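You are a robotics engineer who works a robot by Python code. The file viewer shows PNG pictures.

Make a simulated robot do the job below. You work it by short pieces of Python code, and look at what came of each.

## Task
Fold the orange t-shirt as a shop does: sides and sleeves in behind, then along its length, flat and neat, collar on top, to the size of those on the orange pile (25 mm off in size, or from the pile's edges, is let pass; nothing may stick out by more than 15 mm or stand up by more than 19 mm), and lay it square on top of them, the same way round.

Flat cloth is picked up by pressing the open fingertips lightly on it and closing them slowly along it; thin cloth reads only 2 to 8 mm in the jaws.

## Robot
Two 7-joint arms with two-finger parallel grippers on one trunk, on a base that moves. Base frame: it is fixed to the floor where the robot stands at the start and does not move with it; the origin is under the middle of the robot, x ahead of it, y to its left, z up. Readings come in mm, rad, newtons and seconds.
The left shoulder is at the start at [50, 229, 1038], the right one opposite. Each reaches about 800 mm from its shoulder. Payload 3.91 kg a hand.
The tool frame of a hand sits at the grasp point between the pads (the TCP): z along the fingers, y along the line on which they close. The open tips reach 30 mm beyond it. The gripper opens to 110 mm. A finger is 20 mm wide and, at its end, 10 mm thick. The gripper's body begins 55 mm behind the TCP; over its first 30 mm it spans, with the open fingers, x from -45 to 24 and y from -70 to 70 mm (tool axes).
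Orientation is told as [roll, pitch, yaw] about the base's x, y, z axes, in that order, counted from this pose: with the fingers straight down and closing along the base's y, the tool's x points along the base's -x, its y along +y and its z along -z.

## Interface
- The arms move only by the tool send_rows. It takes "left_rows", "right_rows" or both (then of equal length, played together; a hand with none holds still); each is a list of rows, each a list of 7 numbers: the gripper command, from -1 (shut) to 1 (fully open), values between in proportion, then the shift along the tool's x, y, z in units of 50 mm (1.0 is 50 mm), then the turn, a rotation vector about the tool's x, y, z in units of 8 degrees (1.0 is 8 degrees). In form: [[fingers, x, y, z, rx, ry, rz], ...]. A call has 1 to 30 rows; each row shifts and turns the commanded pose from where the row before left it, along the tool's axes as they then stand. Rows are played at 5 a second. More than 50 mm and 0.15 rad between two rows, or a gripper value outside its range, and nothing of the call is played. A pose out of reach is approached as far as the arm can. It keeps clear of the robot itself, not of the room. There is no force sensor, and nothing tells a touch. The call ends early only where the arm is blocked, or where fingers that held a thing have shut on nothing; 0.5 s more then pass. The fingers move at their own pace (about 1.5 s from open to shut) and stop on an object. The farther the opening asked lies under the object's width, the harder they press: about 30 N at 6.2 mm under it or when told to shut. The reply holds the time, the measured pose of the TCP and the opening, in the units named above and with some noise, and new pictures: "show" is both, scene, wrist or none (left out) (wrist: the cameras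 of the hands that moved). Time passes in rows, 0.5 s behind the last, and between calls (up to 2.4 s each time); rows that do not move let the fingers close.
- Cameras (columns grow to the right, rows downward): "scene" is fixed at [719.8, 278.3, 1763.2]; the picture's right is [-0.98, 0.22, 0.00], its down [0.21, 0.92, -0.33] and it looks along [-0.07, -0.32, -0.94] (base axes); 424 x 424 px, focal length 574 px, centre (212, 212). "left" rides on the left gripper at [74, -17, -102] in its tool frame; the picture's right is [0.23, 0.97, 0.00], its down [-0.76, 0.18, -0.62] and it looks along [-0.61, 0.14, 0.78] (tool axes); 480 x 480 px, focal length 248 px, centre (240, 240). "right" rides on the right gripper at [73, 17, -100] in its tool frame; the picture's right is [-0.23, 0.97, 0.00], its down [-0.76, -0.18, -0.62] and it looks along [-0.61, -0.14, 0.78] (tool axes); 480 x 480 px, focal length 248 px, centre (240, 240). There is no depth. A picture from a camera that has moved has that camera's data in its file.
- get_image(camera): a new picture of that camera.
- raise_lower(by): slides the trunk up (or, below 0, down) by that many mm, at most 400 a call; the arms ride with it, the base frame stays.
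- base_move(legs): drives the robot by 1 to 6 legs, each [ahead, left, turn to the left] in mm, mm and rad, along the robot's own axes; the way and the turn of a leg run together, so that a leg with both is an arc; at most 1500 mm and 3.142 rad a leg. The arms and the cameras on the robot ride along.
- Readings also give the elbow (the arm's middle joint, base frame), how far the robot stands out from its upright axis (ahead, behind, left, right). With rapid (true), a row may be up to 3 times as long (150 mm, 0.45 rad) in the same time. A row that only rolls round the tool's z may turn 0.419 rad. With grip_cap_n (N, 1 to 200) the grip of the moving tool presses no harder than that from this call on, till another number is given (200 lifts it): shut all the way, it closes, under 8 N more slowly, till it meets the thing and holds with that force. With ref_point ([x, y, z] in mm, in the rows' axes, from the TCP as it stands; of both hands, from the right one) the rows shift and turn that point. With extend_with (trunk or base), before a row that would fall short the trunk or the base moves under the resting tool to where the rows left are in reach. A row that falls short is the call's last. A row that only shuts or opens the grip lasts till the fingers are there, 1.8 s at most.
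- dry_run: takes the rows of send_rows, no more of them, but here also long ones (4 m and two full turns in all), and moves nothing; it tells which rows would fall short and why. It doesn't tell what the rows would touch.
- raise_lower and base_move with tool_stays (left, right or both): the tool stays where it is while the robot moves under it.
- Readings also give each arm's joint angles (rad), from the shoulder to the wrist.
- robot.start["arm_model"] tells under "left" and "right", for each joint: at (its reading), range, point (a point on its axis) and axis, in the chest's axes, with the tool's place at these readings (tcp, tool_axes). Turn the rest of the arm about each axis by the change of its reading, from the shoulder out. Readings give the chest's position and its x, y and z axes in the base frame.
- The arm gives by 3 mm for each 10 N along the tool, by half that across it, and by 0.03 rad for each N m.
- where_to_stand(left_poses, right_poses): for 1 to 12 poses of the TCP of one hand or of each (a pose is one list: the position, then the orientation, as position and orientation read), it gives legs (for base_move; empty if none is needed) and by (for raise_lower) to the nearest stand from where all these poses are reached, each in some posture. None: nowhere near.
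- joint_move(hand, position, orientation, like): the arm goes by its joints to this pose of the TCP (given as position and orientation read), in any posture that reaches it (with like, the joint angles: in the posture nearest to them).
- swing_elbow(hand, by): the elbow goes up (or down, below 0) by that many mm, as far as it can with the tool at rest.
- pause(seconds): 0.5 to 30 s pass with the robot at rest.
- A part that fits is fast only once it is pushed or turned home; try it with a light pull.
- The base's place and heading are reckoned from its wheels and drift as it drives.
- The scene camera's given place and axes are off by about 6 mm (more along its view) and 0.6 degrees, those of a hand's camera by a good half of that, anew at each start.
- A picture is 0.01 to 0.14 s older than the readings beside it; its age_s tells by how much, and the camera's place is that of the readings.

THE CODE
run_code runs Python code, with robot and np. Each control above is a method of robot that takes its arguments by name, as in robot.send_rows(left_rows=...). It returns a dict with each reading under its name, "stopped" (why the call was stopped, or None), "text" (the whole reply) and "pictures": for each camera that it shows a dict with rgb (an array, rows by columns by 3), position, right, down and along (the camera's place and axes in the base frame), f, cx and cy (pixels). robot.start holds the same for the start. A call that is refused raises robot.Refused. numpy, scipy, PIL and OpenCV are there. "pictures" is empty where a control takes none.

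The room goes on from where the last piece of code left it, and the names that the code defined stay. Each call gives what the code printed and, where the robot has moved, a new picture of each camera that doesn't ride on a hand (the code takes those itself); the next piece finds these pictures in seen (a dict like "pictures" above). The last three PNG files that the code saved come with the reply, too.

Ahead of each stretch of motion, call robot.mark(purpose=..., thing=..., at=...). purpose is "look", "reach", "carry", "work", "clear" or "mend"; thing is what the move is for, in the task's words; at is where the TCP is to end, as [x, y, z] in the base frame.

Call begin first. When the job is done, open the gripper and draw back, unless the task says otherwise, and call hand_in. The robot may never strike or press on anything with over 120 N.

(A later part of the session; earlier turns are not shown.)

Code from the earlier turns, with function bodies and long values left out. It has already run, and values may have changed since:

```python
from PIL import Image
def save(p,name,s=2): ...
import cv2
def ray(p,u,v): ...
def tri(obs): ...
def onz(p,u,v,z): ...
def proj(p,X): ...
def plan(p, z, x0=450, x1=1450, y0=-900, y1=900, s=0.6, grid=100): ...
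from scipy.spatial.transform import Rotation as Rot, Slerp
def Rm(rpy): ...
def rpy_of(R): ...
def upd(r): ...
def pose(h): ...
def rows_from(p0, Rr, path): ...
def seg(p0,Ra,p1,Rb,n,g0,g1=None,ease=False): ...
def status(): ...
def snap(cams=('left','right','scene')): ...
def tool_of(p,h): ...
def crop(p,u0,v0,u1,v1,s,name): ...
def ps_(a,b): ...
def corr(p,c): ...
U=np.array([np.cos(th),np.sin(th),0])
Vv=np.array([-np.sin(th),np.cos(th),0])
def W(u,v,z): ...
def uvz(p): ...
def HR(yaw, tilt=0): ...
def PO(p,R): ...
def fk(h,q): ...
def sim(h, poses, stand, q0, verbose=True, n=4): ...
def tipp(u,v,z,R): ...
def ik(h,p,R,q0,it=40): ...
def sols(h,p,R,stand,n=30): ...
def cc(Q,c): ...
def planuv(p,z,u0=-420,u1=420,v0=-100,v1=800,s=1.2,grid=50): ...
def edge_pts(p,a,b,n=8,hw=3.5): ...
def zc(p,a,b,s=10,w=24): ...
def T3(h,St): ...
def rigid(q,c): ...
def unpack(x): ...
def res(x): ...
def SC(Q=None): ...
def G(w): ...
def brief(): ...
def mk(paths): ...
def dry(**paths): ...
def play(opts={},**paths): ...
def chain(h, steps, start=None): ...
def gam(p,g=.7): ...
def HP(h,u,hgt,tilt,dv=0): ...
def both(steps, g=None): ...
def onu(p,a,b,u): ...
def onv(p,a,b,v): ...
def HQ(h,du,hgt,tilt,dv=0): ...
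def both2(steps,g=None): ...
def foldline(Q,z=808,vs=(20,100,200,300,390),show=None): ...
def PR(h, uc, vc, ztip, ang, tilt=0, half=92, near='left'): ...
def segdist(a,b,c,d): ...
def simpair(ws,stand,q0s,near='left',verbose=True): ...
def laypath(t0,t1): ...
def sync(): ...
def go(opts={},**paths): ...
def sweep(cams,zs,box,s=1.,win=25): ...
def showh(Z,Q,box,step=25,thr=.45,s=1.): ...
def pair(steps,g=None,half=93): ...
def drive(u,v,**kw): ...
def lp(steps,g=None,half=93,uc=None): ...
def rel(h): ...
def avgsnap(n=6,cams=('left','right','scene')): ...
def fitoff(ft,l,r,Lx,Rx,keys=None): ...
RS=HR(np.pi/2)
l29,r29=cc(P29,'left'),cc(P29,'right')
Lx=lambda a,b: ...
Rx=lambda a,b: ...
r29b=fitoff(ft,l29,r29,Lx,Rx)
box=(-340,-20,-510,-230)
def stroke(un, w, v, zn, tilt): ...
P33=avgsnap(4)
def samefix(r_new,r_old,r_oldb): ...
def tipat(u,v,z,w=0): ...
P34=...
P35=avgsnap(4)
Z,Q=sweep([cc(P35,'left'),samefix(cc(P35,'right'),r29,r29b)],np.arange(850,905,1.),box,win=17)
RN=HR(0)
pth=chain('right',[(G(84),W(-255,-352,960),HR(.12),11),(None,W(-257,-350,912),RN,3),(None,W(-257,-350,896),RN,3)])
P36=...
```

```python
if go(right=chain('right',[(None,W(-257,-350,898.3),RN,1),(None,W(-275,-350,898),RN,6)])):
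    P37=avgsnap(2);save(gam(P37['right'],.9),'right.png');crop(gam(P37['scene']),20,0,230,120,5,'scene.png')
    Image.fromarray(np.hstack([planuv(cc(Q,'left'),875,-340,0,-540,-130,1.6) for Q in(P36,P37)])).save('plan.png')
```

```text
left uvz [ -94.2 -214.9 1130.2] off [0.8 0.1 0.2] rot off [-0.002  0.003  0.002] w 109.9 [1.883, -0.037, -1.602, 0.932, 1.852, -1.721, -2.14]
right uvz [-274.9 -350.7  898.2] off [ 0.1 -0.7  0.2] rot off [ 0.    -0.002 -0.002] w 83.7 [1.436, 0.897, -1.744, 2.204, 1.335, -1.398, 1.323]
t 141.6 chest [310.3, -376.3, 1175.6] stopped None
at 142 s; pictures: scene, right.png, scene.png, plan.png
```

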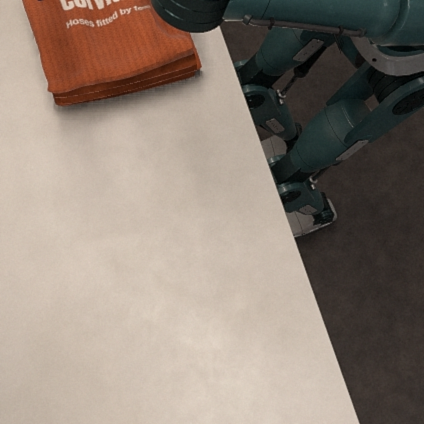

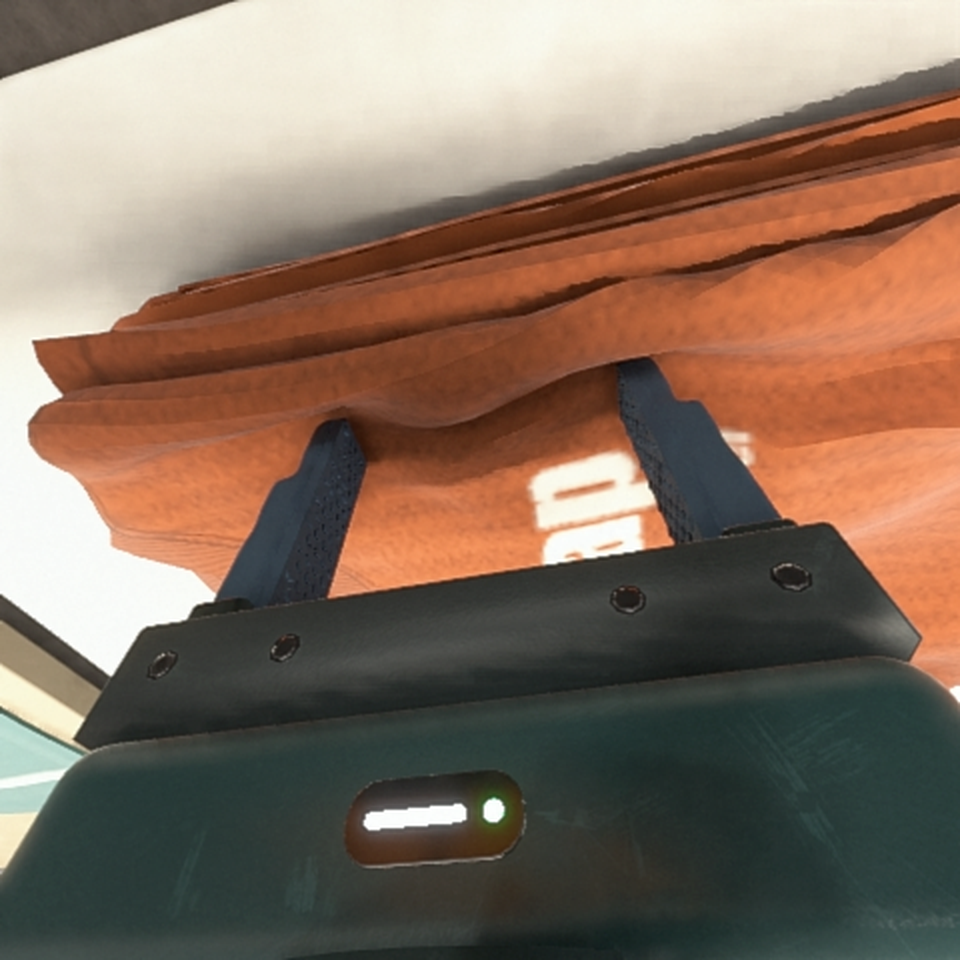

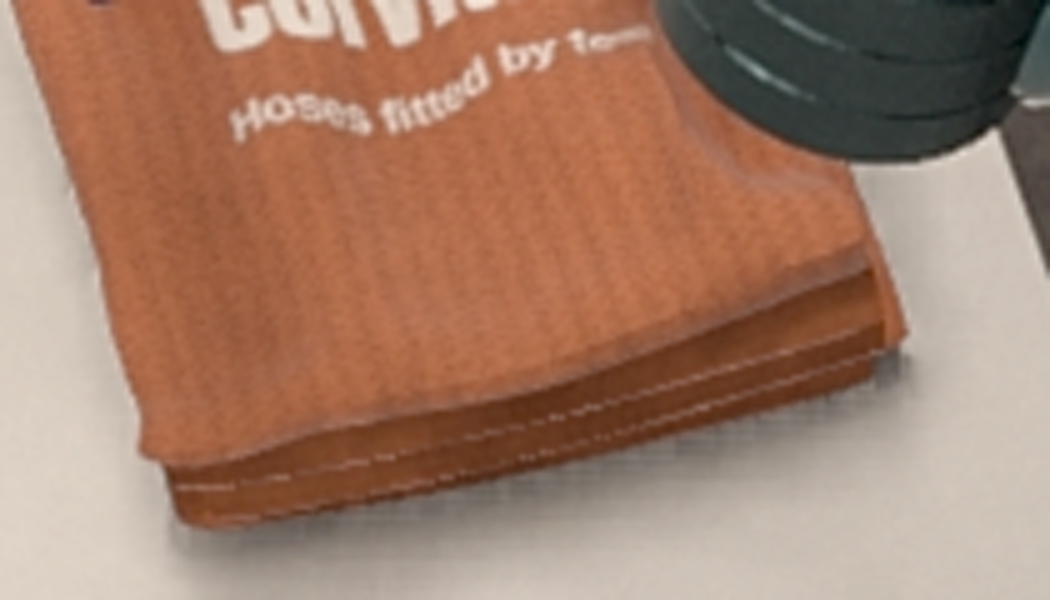

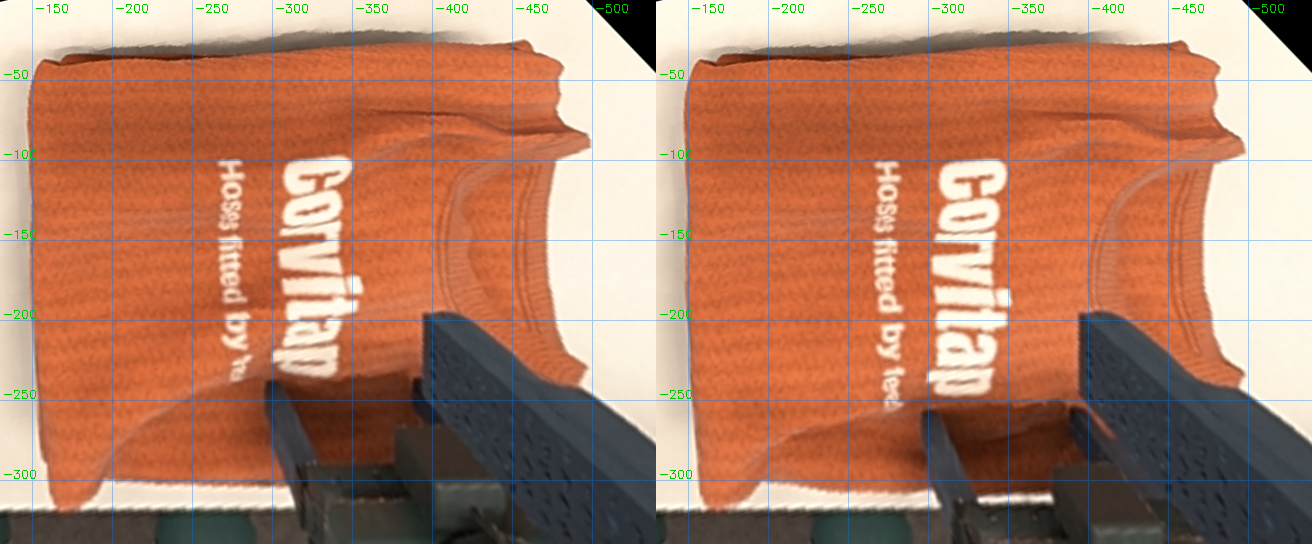

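```python
robot.mark(purpose='mend',thing='orange t-shirt',at=[float(a) for a in W(-285,-180,900)])
go(right=chain('right',[(None,W(-275,-350,915),RN,2),(G(110),W(-300,-370,1080),RN,6,True)]))
P38a=avgsnap(6)
go(right=chain('right',[(None,W(-285,-290,1060),RN,4,True)]))
P38=avgsnap(6);save(gam(P38a['right'],.9),'right.png');crop(gam(P38['scene']),20,0,230,120,5,'scene.png')
Image.fromarray(np.hstack([planuv(cc(P38a,c),875,-400,40,-580,-80,1.5) for c in('left','right')])).save('plan.png')
box=(-340,-20,-510,-130)
Z,Q=sweep([cc(P38a,'right'),cc(P38,'right')],np.arange(845,915,1.),box,win=17);showh(Z,Q,box,step=15,thr=.6)
```

```text
left uvz [ -94.2 -215.1 1130.3] off [ 0.8 -0.1  0.3] rot off [-0.002  0.003  0.002] w 109.9 [1.883, -0.038, -1.602, 0.93, 1.852, -1.723, -2.142]
right uvz [-300.1 -370.1 1078.8] off [-0.1 -0.1 -1.2] rot off [ 0.002 -0.005 -0.   ] w 109.9 [1.82, 1.004, -1.475, 2.299, 1.873, -1.703, 1.307]
t 144.2 chest [310.2, -376.3, 1174.8] stopped None
left uvz [ -94.3 -215.2 1130.3] off [ 0.7 -0.2  0.3] rot off [-0.002  0.003  0.001] w 109.9 [1.883, -0.038, -1.602, 0.93, 1.852, -1.723, -2.142]
right uvz [-284.6 -289.8 1058.6] off [ 0.4  0.2 -1.4] rot off [-0.     0.002 -0.   ] w 109.9 [1.768, 0.698, -1.51, 2.192, 1.805, -1.635, 1.491]
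t 145.6 chest [310.1, -376.4, 1174.8] stopped None
   v -140 -155 -170 -185 -200 -215 -230 -245 -260 -275 -290 -305 -320 -335 -350 -365 -380 -395 -410 -425 -440 -455 -470 -485 -500
 -30    .    .    .    .    .    .  847  852  858  859  857    .  845    .    .    .    .  845  845    .  846    .    .    .    .
 -45    .    .    .    .    .    .  857  860  863  865    .    .    .    .    .  856  845  859  860  860  858    .    .    .  873
 -60    .    .    .    .    .    .  871  873  876  878  854  846  845  847  861  872  852  850  847  850  871    .  882  882  867
 -75    .    .    .    .    .    .    .  886  889  891    .  859  862  863  886  865  866  864  853  855    .  854  877  887    .
 -90    .    .    .    .    .    .    .  866  902  905  879  876  878  880  900  902  881  867  883  893  870  867  858  880    .
-105    .    .    .    .    .    .    .    .  903  895  896  883  895  896  887  893  882  882  907  907  912  856    .    .    .
-120    .    .    .    .    .    .    .    .  888  889  886  888  911  912  883  910  898  913  914  879  862    .    .    .    .
-135    .    .    .    .    .    .    .    .  885  885  886  883  846  878  883  859  914  914    .  871    .    .    .    .    .
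-150    .    .    .    .    .    .    .    .    .  879  872  887  856  879  884  862    .  883  882    .    .    .    .    .    .
-165    .    .    .    .    .    .    .    .    .  864  869  865  865  878  880    .    .  885  884    .    .    .    .    .    .
-180    .    .    .    .    .    .    .    .    .  868  871  873  852  857  884  871    .  885    .    .    .    .    .    .    .
-195  864    .    .    .    .    .    .    .    .    .    .  877  873  881  887  885  884  884    .    .    .    .    .  887  862
-210  864  896    .    .    .  867    .    .    .  884  884  882  885  885  886  882  857  876  878    .    .    .    .  867  866
-225  866  874    .  861  864  877  865    .    .  886  885  884  861  884  882  875  860  878  878  847    .    .  875  866  867
-240  866  877  880  866  870  845  845  849  880  885  883  880  845  875  879  878  878  853  853  878  889  879  881  868  882
-255  866  880  882  856  890  854  856  869  869  884  882  879  851  853  876  859  855  874  875  875  877  891  883  878  873
-270  867  881  882  861  855  894  892  891  893  882  880  890  887  888  877  878  875  876  876  878  878  878  879  875  874
-285  869  883  883  890  879  878  874    .    .    .    .    .  880  880  877  845  845  851  848  877  845  848  886  879  879
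-300  869  885  885  885  863  845  864  881  858  864  856    .  853  858  889  889  853  852  845  894    .    .  887  902  874
-315  860  887  861  856  845  845  848  854  857  845  845  846  845  883  902  845  845  845  845  902  898  883  875  889  868
-330  845  850  904  857  872    .  868  873  887    .  847  854  849  845  845  846  845  845  845  845  845    .  879  867  845
at 146 s; pictures: scene, right.png, scene.png, plan.png
```

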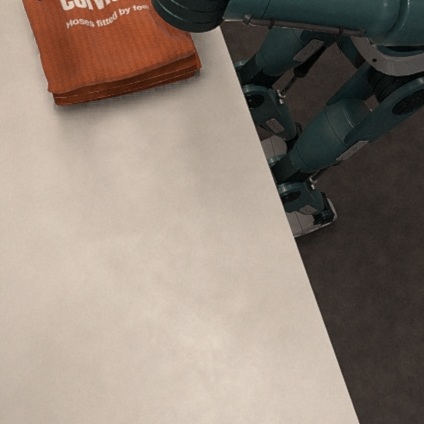

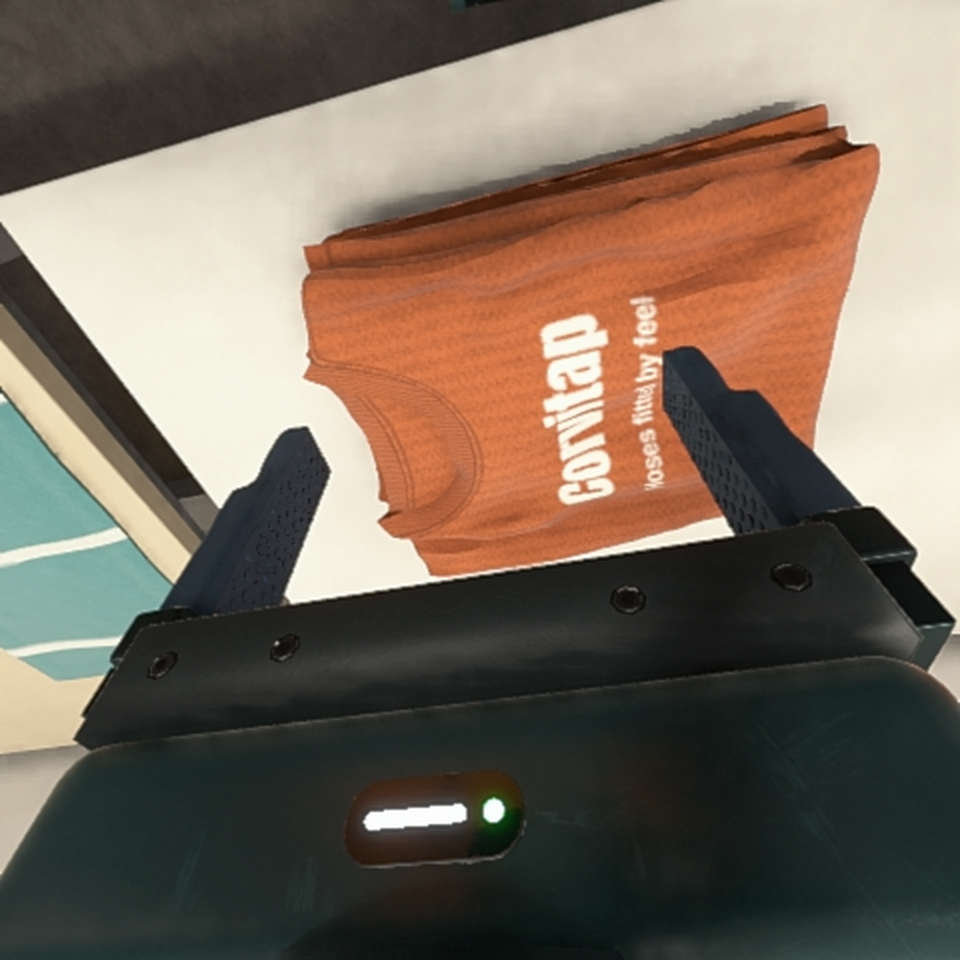

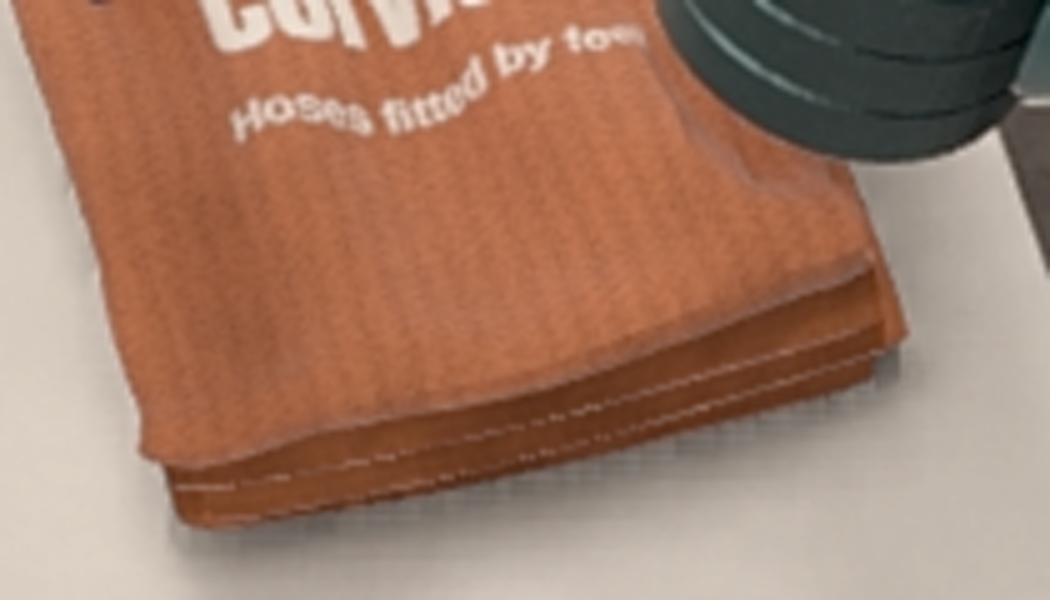

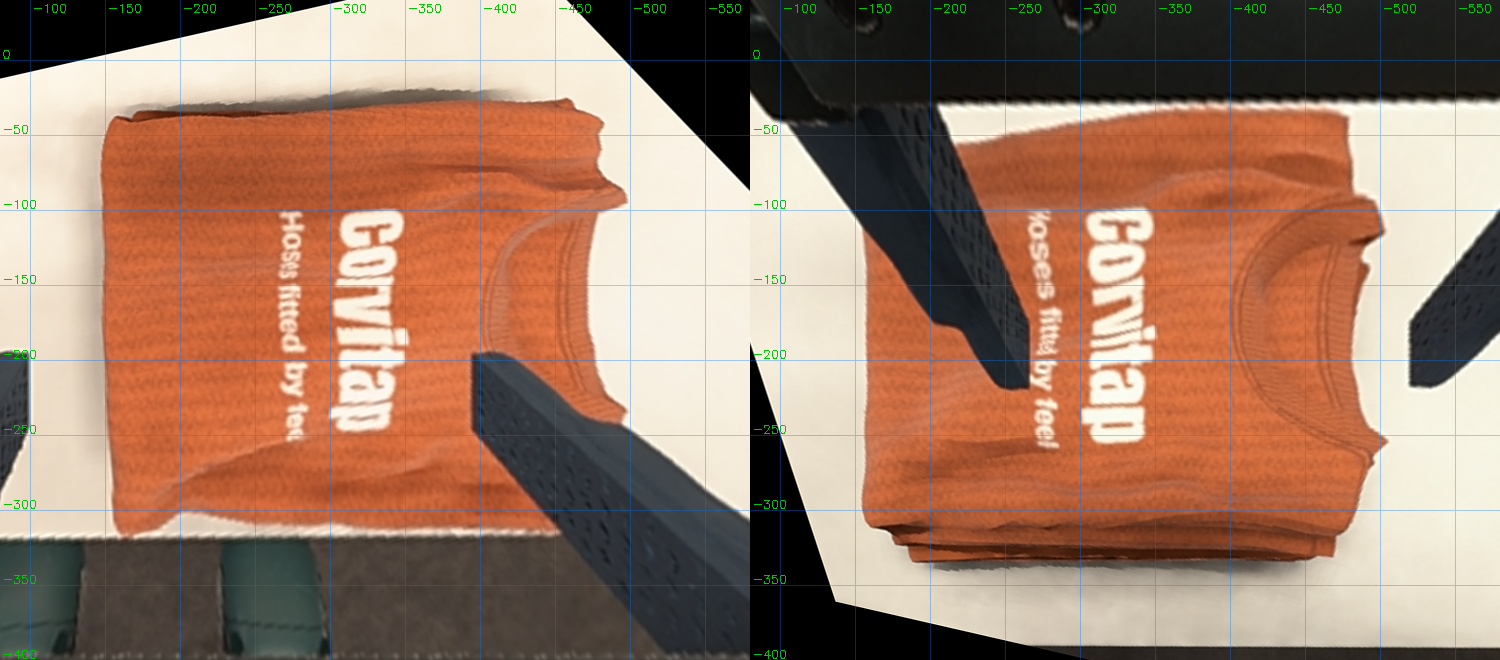

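```python
Q=avgsnap(4)
print(Q.keys())
from PIL import Image
Image.fromarray(np.clip(Q['scene']['rgb'],0,255).astype(np.uint8)).resize((848,848),Image.LANCZOS).save('s.png')
Image.fromarray(np.clip(Q['left']['rgb'],0,255).astype(np.uint8)).resize((960,960),Image.LANCZOS).save('l.png')
Image.fromarray(np.clip(Q['right']['rgb'],0,255).astype(np.uint8)).resize((960,960),Image.LANCZOS).save('r.png')
```

```text
dict_keys(['left', 'right', 'scene'])
at 146 s; pictures: s.png, l.png, r.png
```

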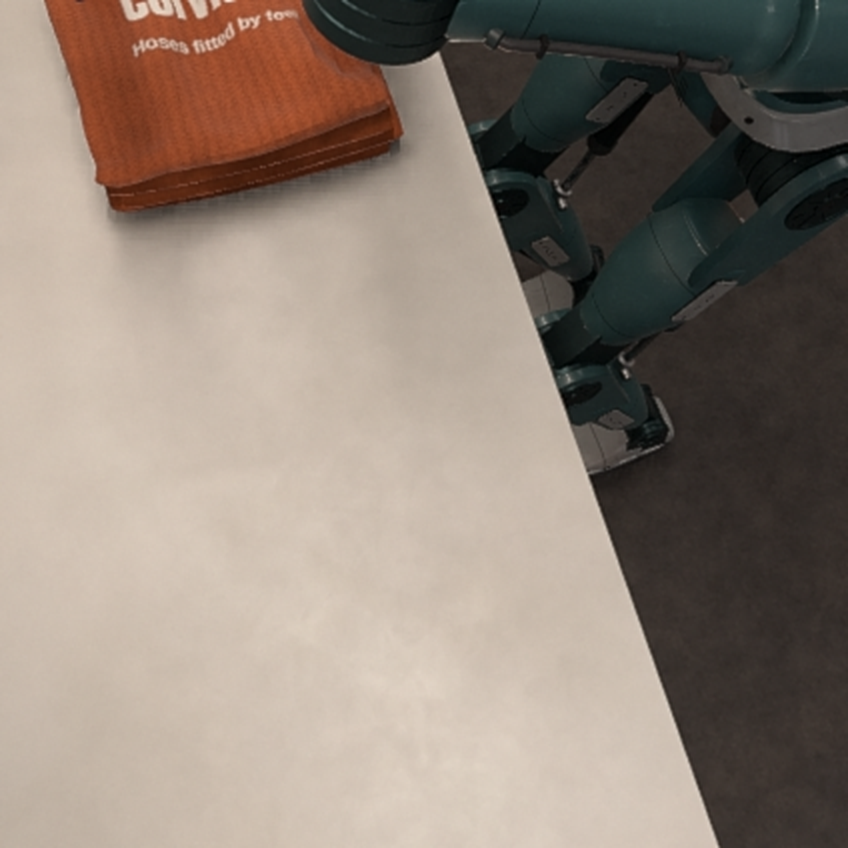

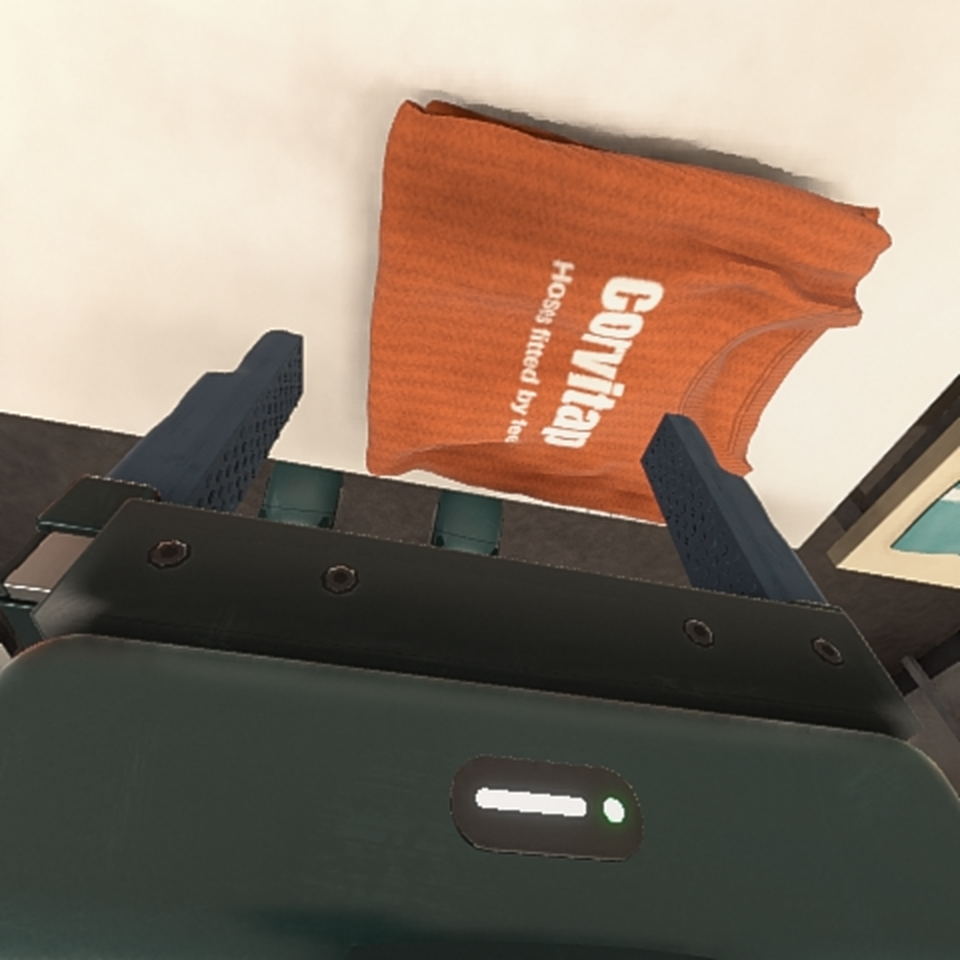

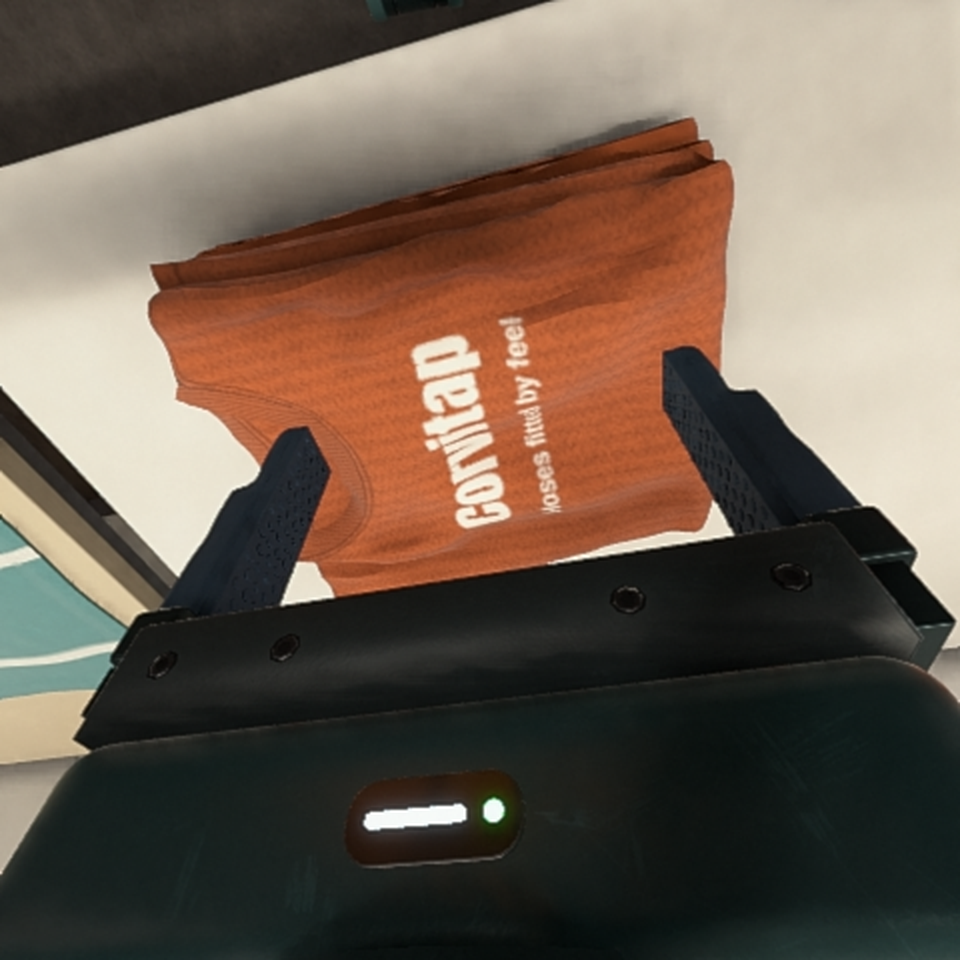

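```python
P39=Q
crop(Q['right'],60,40,390,310,4,'r.png')
crop(Q['left'],170,35,460,285,4,'l.png')
crop(Q['scene'],10,0,220,120,6,'s.png')
```

```text
at 146 s; pictures: r.png, l.png, s.png
```

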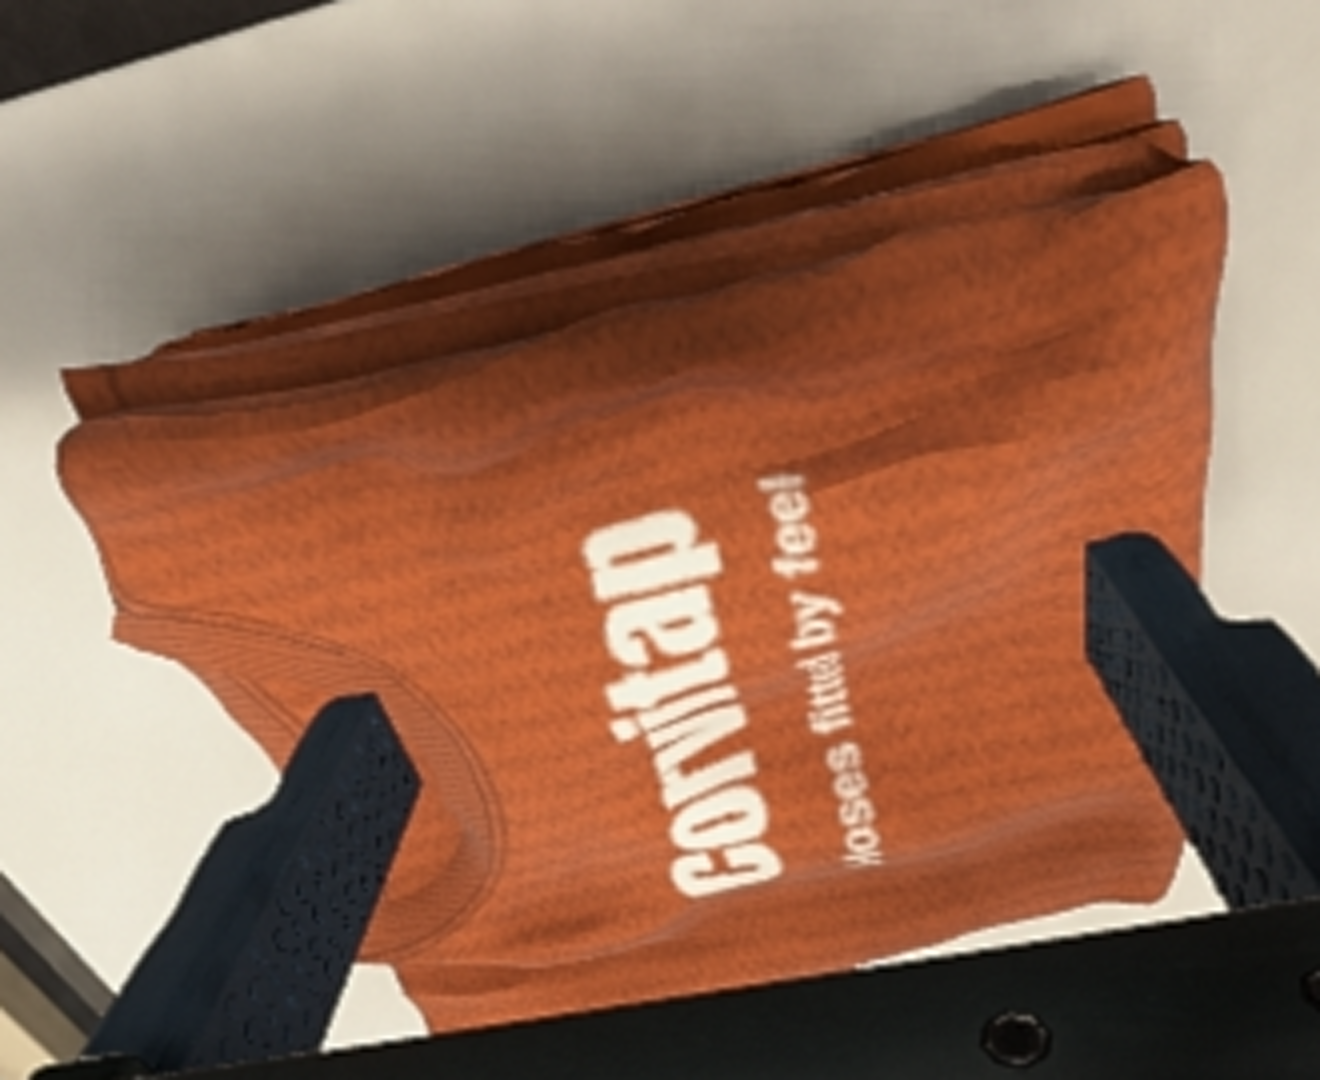

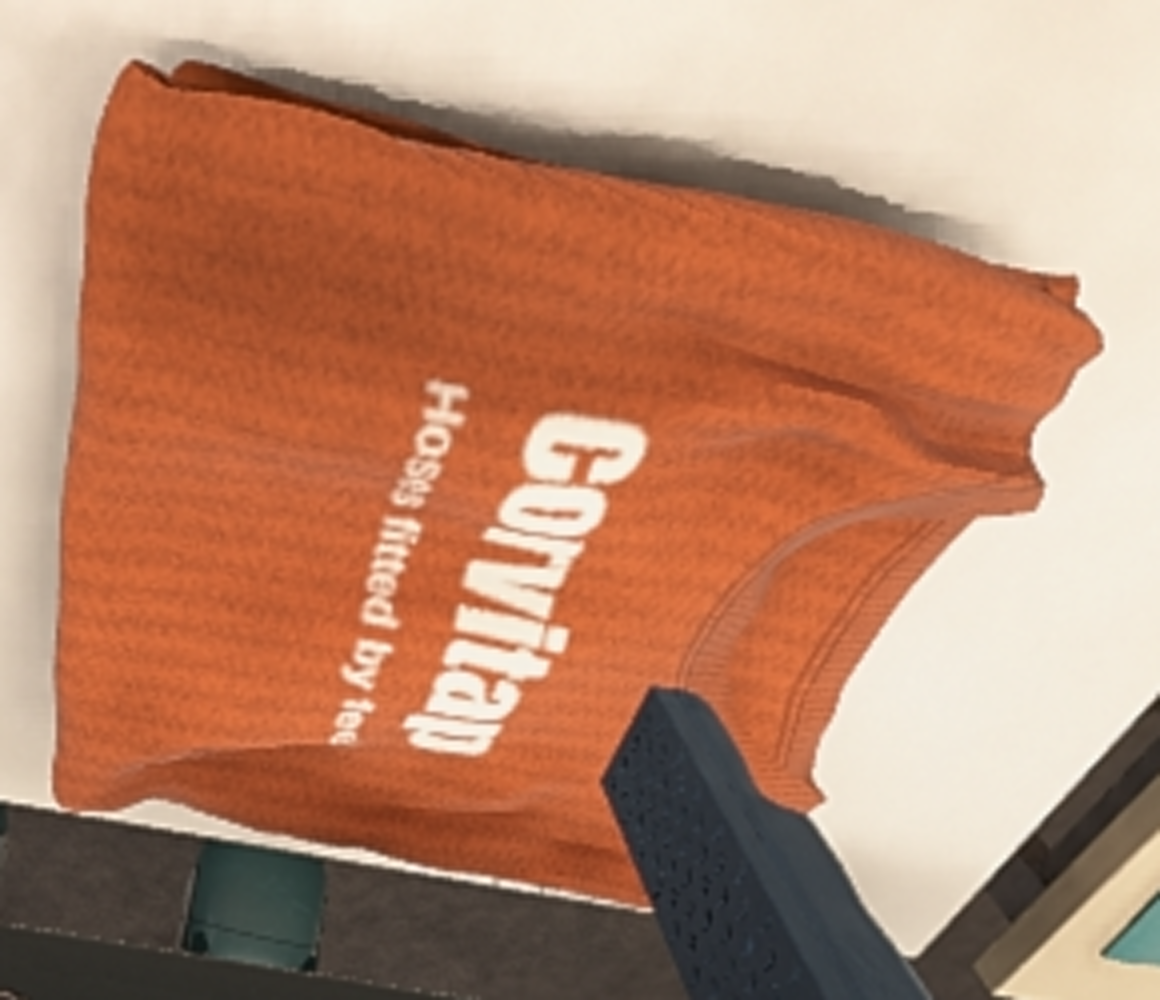

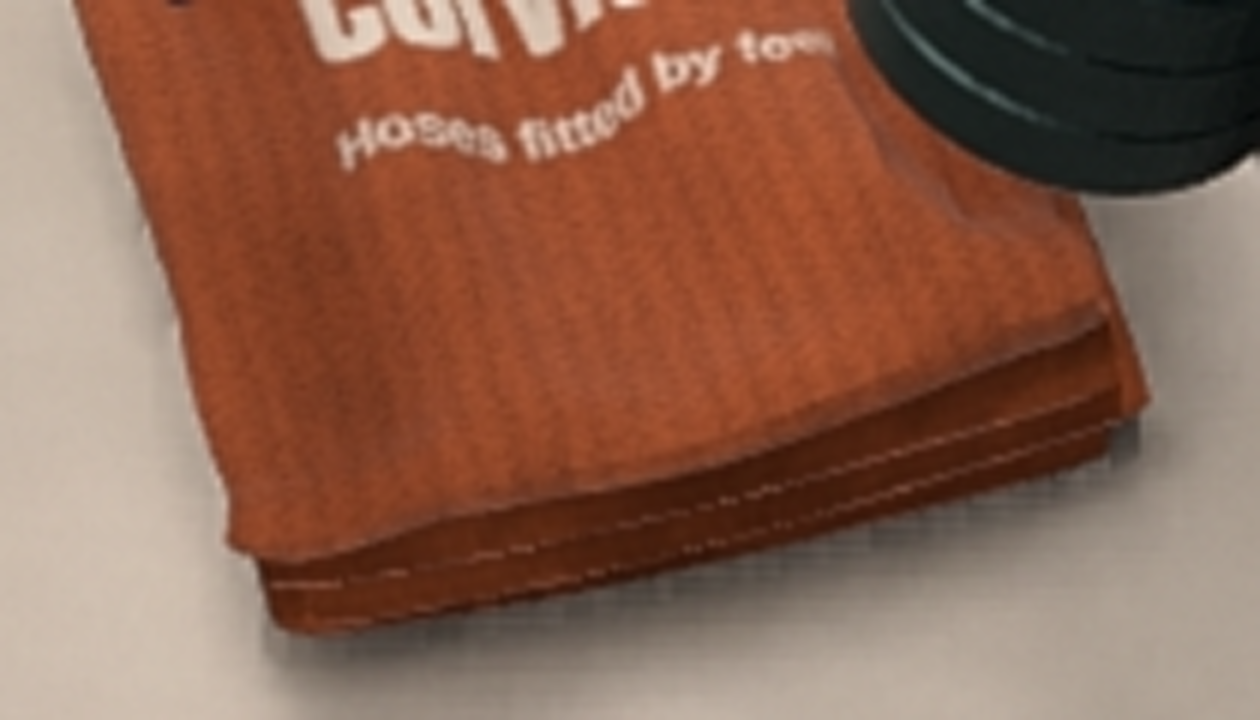

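```python
L=cc(P39,'left');Rr=cc(P39,'right');Sc=SC(P39)
box=(-340,-10,-530,-130)
zs=np.arange(850,912,1.)
for nm,cams in (('L-R',[L,Rr]),('L-S',[L,Sc]),('R-S',[Rr,Sc])):
    Z,Qq=sweep(cams,zs,box,win=25)
    print(nm);showh(Z,Qq,box,step=20,thr=.45)
ims=[planuv(c,878,-360,10,-550,-110,2,50) for c in (L,Rr)]
Image.fromarray(np.hstack(ims)).save('p.png')
```

```text
L-R
   v -140 -160 -180 -200 -220 -240 -260 -280 -300 -320 -340 -360 -380 -400 -420 -440 -460 -480 -500 -520
 -20    .    .    .    .    .    .    .    .    .    .    .    .    .    .    .    .    .    .    .    .
 -40    .  860  854  854  854  857  858  859  871  870  870  869  870  871  872  872    .    .  850    .
 -60    .    .  881  881  874    .  863  850  850    .    .  877  877    .  879  880    .  857  870    .
 -80    .    .  857  857    .  882  884  873  872  871  880  904  904  880  881  883  882  867    .    .
-100    .    .    .  879  856  857  878  878  878  879  878  885  881  880    .  884    .    .    .    .
-120    .    .    .  866  880  909  867  866  880  856  878  873  890  852  882    .    .    .    .    .
-140    .    .    .    .    .    .  865  864  857  879  876  866  854  852    .    .    .    .    .    .
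-160    .    .    .    .  910  909  850  862  850  867  869  876  867  852    .    .    .    .    .    .
-180    .    .    .    .  907  874  850  851  882  861  864  899  851    .    .    .    .    .    .    .
-200  892    .    .    .    .    .  853  852  861  863  878  878  861    .    .    .    .    .  869  850
-220  895  850    .    .    .  857  855  852  875  876  853  867  857    .    .    .    .  867  865  858
-240  850  850    .    .  875  859  870  871  873  870  868  859  856    .    .    .    .    .    .  872
-260  885  850  850    .  890  885  880  872  869  868  868  859  879    .    .    .    .    .    .    .
-280  869  864    .  858  896    .    .  868  866    .  859  903    .  911    .    .    .    .    .    .
-300  867    .  886  886    .  864  867  866  866  865  885  868  868  891    .    .    .    .    .    .
-320    .    .  886  873    .  850  851  851  852  851  869  868  868  868  854  855    .    .    .    .
L-S
   v -140 -160 -180 -200 -220 -240 -260 -280 -300 -320 -340 -360 -380 -400 -420 -440 -460 -480 -500 -520
 -20  867  853  850    .    .    .    .    .    .    .    .    .    .    .    .    .    .    .    .    .
 -40    .    .    .    .    .    .    .    .    .    .    .    .    .    .    .    .    .    .    .    .
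 -60  858  857    .    .    .  878  880  881  881  879    .    .    .    .    .    .    .    .    .    .
 -80  856  856  875  874  874  876  877  876  875  871    .    .    .    .    .    .    .    .    .    .
-100  854  859  875  875  880  880  884  884  883  874    .    .    .    .    .    .    .    .    .    .
-120  853  856  884  884  885  885  886  886  883    .    .    .    .    .    .    .    .    .    .    .
-140  853  855  882  880    .  850  869  871  874    .    .    .    .    .    .    .    .    .    .    .
-160  850  853  873  868  867  865  865  865  867    .    .    .    .    .    .    .    .    .    .    .
-180  851  850  904  867  866  866  867  874  869    .    .    .    .    .    .    .    .    .    .    .
-200  851  853  877  873  876  883  882  881    .    .    .    .    .    .    .    .    .    .    .    .
-220  851  855  881  883  886  888  884    .    .    .    .    .    .    .    .    .    .    .    .    .
-240  851  857  885    .  893  890  881    .    .    .    .    .    .    .    .    .    .    .    .    .
-260    .  858  895  891  872    .  856    .    .    .    .    .    .    .    .    .    .    .    .    .
-280    .  876  876  851    .    .    .    .    .    .    .    .    .    .    .    .    .    .    .    .
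-300    .    .  871  858    .    .    .    .    .    .    .    .    .    .    .    .    .    .    .    .
-320    .    .    .    .    .    .    .    .    .    .    .    .    .    .    .    .    .    .    .    .
R-S
   v -140 -160 -180 -200 -220 -240 -260 -280 -300 -320 -340 -360 -380 -400 -420 -440 -460 -480 -500 -520
 -20    .    .    .    .    .    .    .    .    .    .    .    .    .    .    .    .    .    .    .    .
 -40    .    .  860  860  861  863    .  850  850  862    .    .    .    .    .    .    .    .    .    .
 -60    .  869  865    .    .  872  875  877  876    .    .    .    .    .    .    .    .    .    .    .
 -80    .    .  868  867  867  884  872  872  872  871  855    .    .    .    .    .    .    .    .    .
-100    .    .  882  880    .  895    .  880  879  879    .    .    .    .    .    .    .    .    .    .
-120    .    .    .  876  878  879  881  882  879    .    .    .    .    .    .    .    .    .    .    .
-140    .    .    .    .    .    .  864    .  866    .    .    .    .    .    .    .    .    .    .    .
-160    .    .    .    .  861  859  859  860  861    .    .    .    .    .    .    .    .    .    .    .
-180    .    .    .    .  859  860  860  861  865    .    .    .    .    .    .    .    .    .    .    .
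-200    .    .    .    .  893  858    .  875    .    .    .    .    .    .    .    .    .    .    .    .
-220    .  853    .    .  859  859  878  876    .    .    .    .    .    .    .    .    .    .    .    .
-240    .  854    .    .  860  882  876    .    .    .    .    .    .    .    .    .    .    .    .    .
-260    .    .  860  889  859    .    .    .    .    .    .    .    .    .    .    .    .    .    .    .
-280    .  911    .    .    .    .    .    .    .    .    .    .    .    .    .    .    .    .    .    .
-300    .    .  869  867    .    .    .    .    .    .    .    .    .    .    .    .    .    .    .    .
-320    .  904    .    .    .    .    .    .    .    .    .    .    .    .    .    .    .    .    .    .
at 146 s; pictures: p.png
```

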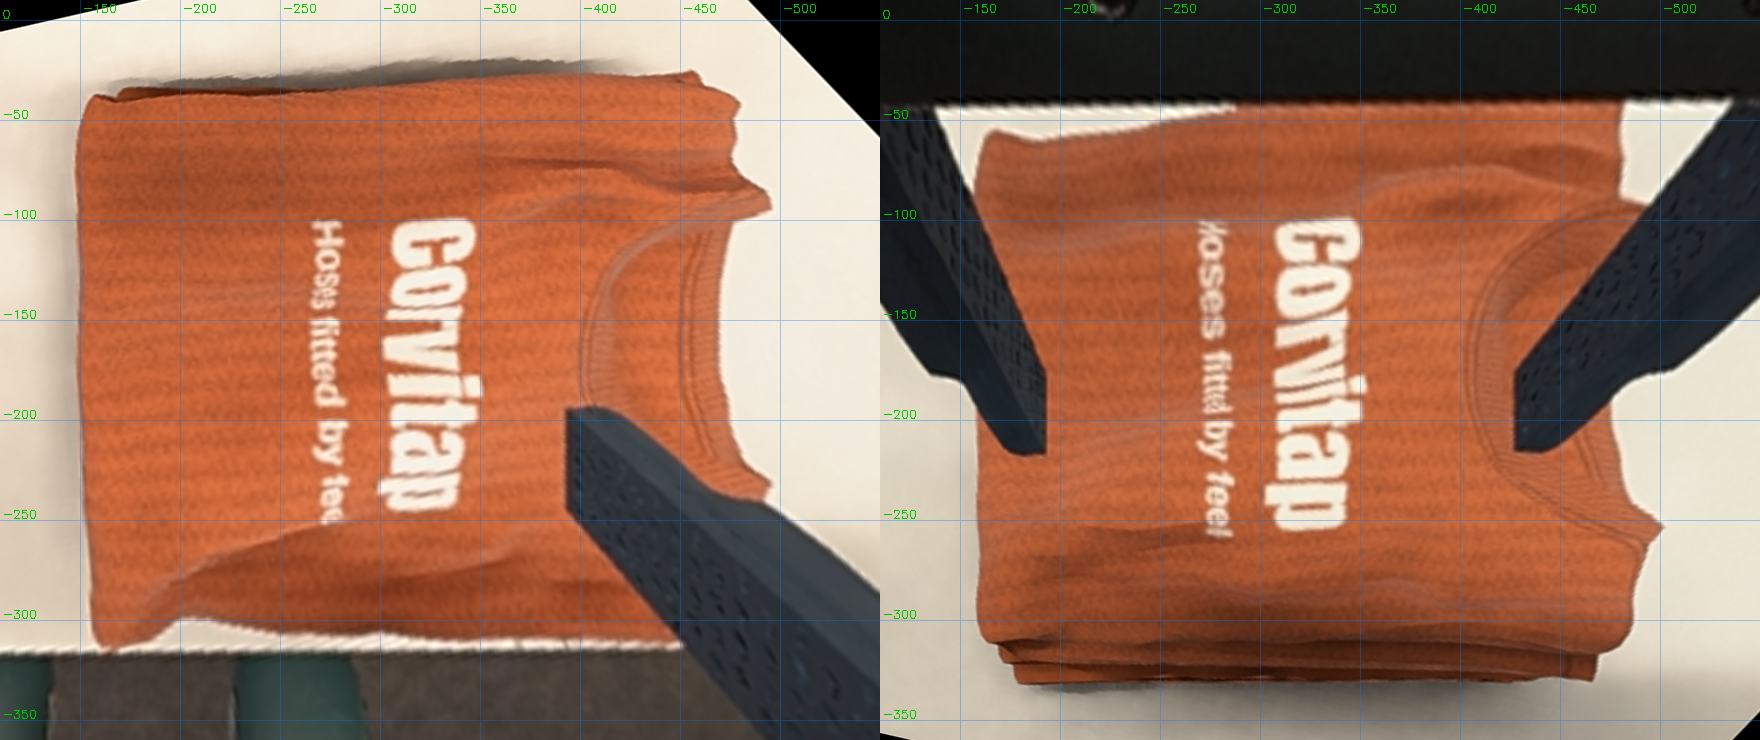

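```python
from scipy.ndimage import gaussian_filter,uniform_filter
def shifted(c,dv=0,du=0,dz=0,yaw=0,ctr=None):
    d=dict(c);ctr=W(-180,-320,875) if ctr is None else ctr
    Rz=Rot.from_rotvec([0,0,yaw]).as_matrix()
    d['position']=ctr+Rz@(c['position']-ctr)+U*du+Vv*dv+np.array([0,0,dz])
    for k in('right','down','along'):d[k]=Rz@c[k]
    return d
bx=(-290,-70,-370,-230);zz=np.arange(856,896,1.5)
best=[]
for dv in np.arange(0,11,1.5):
    for yaw in(-.015,0,.015):
        Z,Qq=sweep([L,shifted(Rr,dv,yaw=yaw)],zz,bx,win=21);best.append((Qq.mean(),dv,yaw))
best.sort(reverse=True);print(best[:5])
```

```text
[(np.float64(0.7576260796604875), np.float64(3.0), 0), (np.float64(0.7463492156133791), np.float64(3.0), -0.015), (np.float64(0.7458767929262358), np.float64(3.0), 0.015), (np.float64(0.7261316942214994), np.float64(1.5), 0), (np.float64(0.7234010337636706), np.float64(1.5), -0.015)]
at 146 s; pictures: none, as the robot has not moved
```

```python
R2=shifted(Rr,3.)
zs=np.arange(856,902,1.)
Z,Qq=sweep([L,R2],zs,box,win=19)
showh(Z,Qq,box,step=12,thr=.55)
import matplotlib
```

```text
v -140 -152 -164 -176 -188 -200 -212 -224 -236 -248 -260 -272 -284 -296 -308 -320 -332 -344 -356 -368 -380 -392 -404 -416 -428 -440 -452 -464 -476 -488 -500 -512 -524
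 -20    .    .    .    .    .    .    .    .    .    .    .    .    .    .    .    .    .    .    .    .    .    .    .    .    .    .    .    .    .    .    .    .    .
 -32    .    .    .    .    .  856  856  856  856    .    .    .    .    .    .    .  868  868  868  868  868  868    .    .    .    .    .    .    .    .    .  861  860
 -44    .  861    .    .    .  856  856  856  857  859  860  860    .    .  866  867    .    .    .  865  865    .    .  879    .    .    .    .    .    .  864  871    .
 -56    .  857    .  873  872  873  874  874  874    .  878    .  878  867    .  877  876    .  888  888  888  888    .  878  880  880  880  878  877  877  863    .    .
 -68    .    .    .    .  882  867  867  869    .  873  875  876  876  887    .    .    .  879  878  856  879  858  880  880  881  887    .  880  885  865    .    .    .
 -80    .    .    .    .  868  867  867  869  870  871  872  873  873  872  882  882  881  870    .  856  879  880  880  880  882  882  882  882  864  868    .    .    .
 -92    .    .    .  901  868  868  889    .  881    .  878  878    .  882  878  878  878  878  887  886  900  881  881  884  883  883  882    .    .    .    .    .    .
-104    .    .    .    .    .    .    .    .    .    .  878  878  875  870  879  879  879  878  876    .  881  880  882  885  887  886  886    .    .    .    .    .    .
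-116    .    .    .    .  867    .    .  881  882  883  883  883  883  882  881  880  879  877  876  881  870  890  862  884  884  886    .    .    .    .    .    .    .
-128    .    .    .    .  878  879  879  880  879  879  882  883  882  880  880  879  878  878  876    .  900    .  864  865  867    .    .    .    .    .    .    .    .
-140    .    .    .    .    .    .    .    .    .  901  877  865  877  869  880  879  867  877  877  877  877  877  877    .  866    .    .    .    .    .    .    .    .
-152    .    .    .    .    .  892    .    .  899  900  863  863  863  861  866  867  869  876  866  878  879  878  877  876    .    .    .    .    .    .    .    .    .
-164    .    .    .    .    .  863  863  861  861  861  861  861  861  863  864  867  869  872  877  879  879  878  877    .    .    .    .    .    .    .    .    .    .
-176    .    .    .    .    .  862  862  861  861  861  861  862  862  862  883  900  863  878  879  879  878  877  876  859    .    .    .    .    .    .    .    .    .
-188    .    .    .    .    .    .  863  886  886    .  874  875  875  875  860  862  864  879  879  866  875    .    .    .    .    .    .    .    .  860  856    .    .
-200  881    .    .    .    .    .    .    .    .  898  878  877  877  876  876  877  878  879  878  874    .    .    .    .    .    .    .    .    .  875  861  856    .
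-212  856  856    .    .    .    .    .    .    .    .  881  880  879  877  876  877  878  878  875  871  870    .    .    .    .    .    .    .  866  863  861  856    .
-224  860  860  864    .    .    .    .  858  885  884  882  880  879  876  876  876  875  874  870  869  856    .    .    .    .    .    .    .  865  857  857  858  856
-236  862  862  875    .    .    .  861  886  886  885  881  879  878  875  874  862  862  873  869  890  867    .    .    .    .    .    .    .    .  858  857  870  860
-248  875  861  874    .  864    .  890  888  885  883  881  872  871  873  870  869  869  869  870  890    .    .    .    .    .    .    .    .    .    .    .    .  857
-260  872  862  863    .  892    .    .  890  886  883  880  872  871  868  868  868  868  869    .  880  879    .    .    .    .    .    .    .    .    .    .    .    .
-272  880  871  864    .    .  890  885    .    .    .    .    .    .  866  867  898  898    .  861    .  879  866    .    .    .    .    .    .    .    .    .    .    .
-284  875  877  877    .    .  895  896    .    .  879    .    .  867  867    .  862  860  859  883  881    .  879  879    .    .    .    .    .    .    .    .    .    .
-296  873  877  877  888  888    .  895    .    .    .  883  884  883  866  899  899  899  888  887  889  890  891  890  890    .    .    .    .    .    .    .    .    .
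-308  863  878    .  886  886  864  862  863  865  867  868  868  868  867  866  867  868  885    .  868  868    .  862  862    .    .    .    .    .    .    .    .    .
-320    .    .    .  886  874  874  873    .    .    .    .    .    .  870  870  869    .  869    .    .    .  868  868    .    .    .    .    .    .    .    .    .    .
-332    .    .    .    .    .  880    .    .    .    .    .    .    .    .  871  871  870  870  869  869  869  869  868  868    .    .    .    .    .    .    .    .    .
Traceback (most recent call last):
  File "code84", line 6, in <module>
    import matplotlib
ModuleNotFoundError: No module named 'matplotlib'
at 146 s; pictures: none, as the robot has not moved
```

```python
robot.mark(purpose='mend',thing='orange t-shirt',at=list(W(-303,-243,896)))
p=chain('right',[(G(56),W(-289,-243,935),RN,5,True),(None,W(-291,-243,915),None,2),(None,W(-295,-243,896),None,3)])
go(right=p);brief()
P40a=snap()
save(P40a['right'],'r.png',2);crop(P40a['left'],170,35,460,285,4,'l.png')
```

```text
left uvz [ -94.4 -215.  1130.4] off [ 0.6 -0.   0.4] rot off [-0.002  0.003  0.002] w 109.9 [1.887, -0.04, -1.6, 0.927, 1.854, -1.726, -2.143]
right uvz [-293.8 -243.4  896.6] off [ 1.2 -0.4  0.6] rot off [ 0.002 -0.003  0.002] w 55.7 [1.475, 0.518, -1.784, 2.14, 1.356, -1.396, 1.634]
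t 148.0 chest [309.8, -376.2, 1172.8] stopped None
left uvz [ -94.4 -215.  1130.4] off [ 0.6 -0.   0.4] rot off [-0.002  0.003  0.002] w 109.9 [1.887, -0.04, -1.6, 0.927, 1.854, -1.726, -2.143]
right uvz [-293.8 -243.4  896.6] off [ 1.2 -0.4  0.6] rot off [ 0.002 -0.003  0.002] w 55.7 [1.475, 0.518, -1.784, 2.14, 1.356, -1.396, 1.634]
t 148.0 chest [309.8, -376.2, 1172.8] stopped None
at 148 s; pictures: scene, r.png, l.png
```

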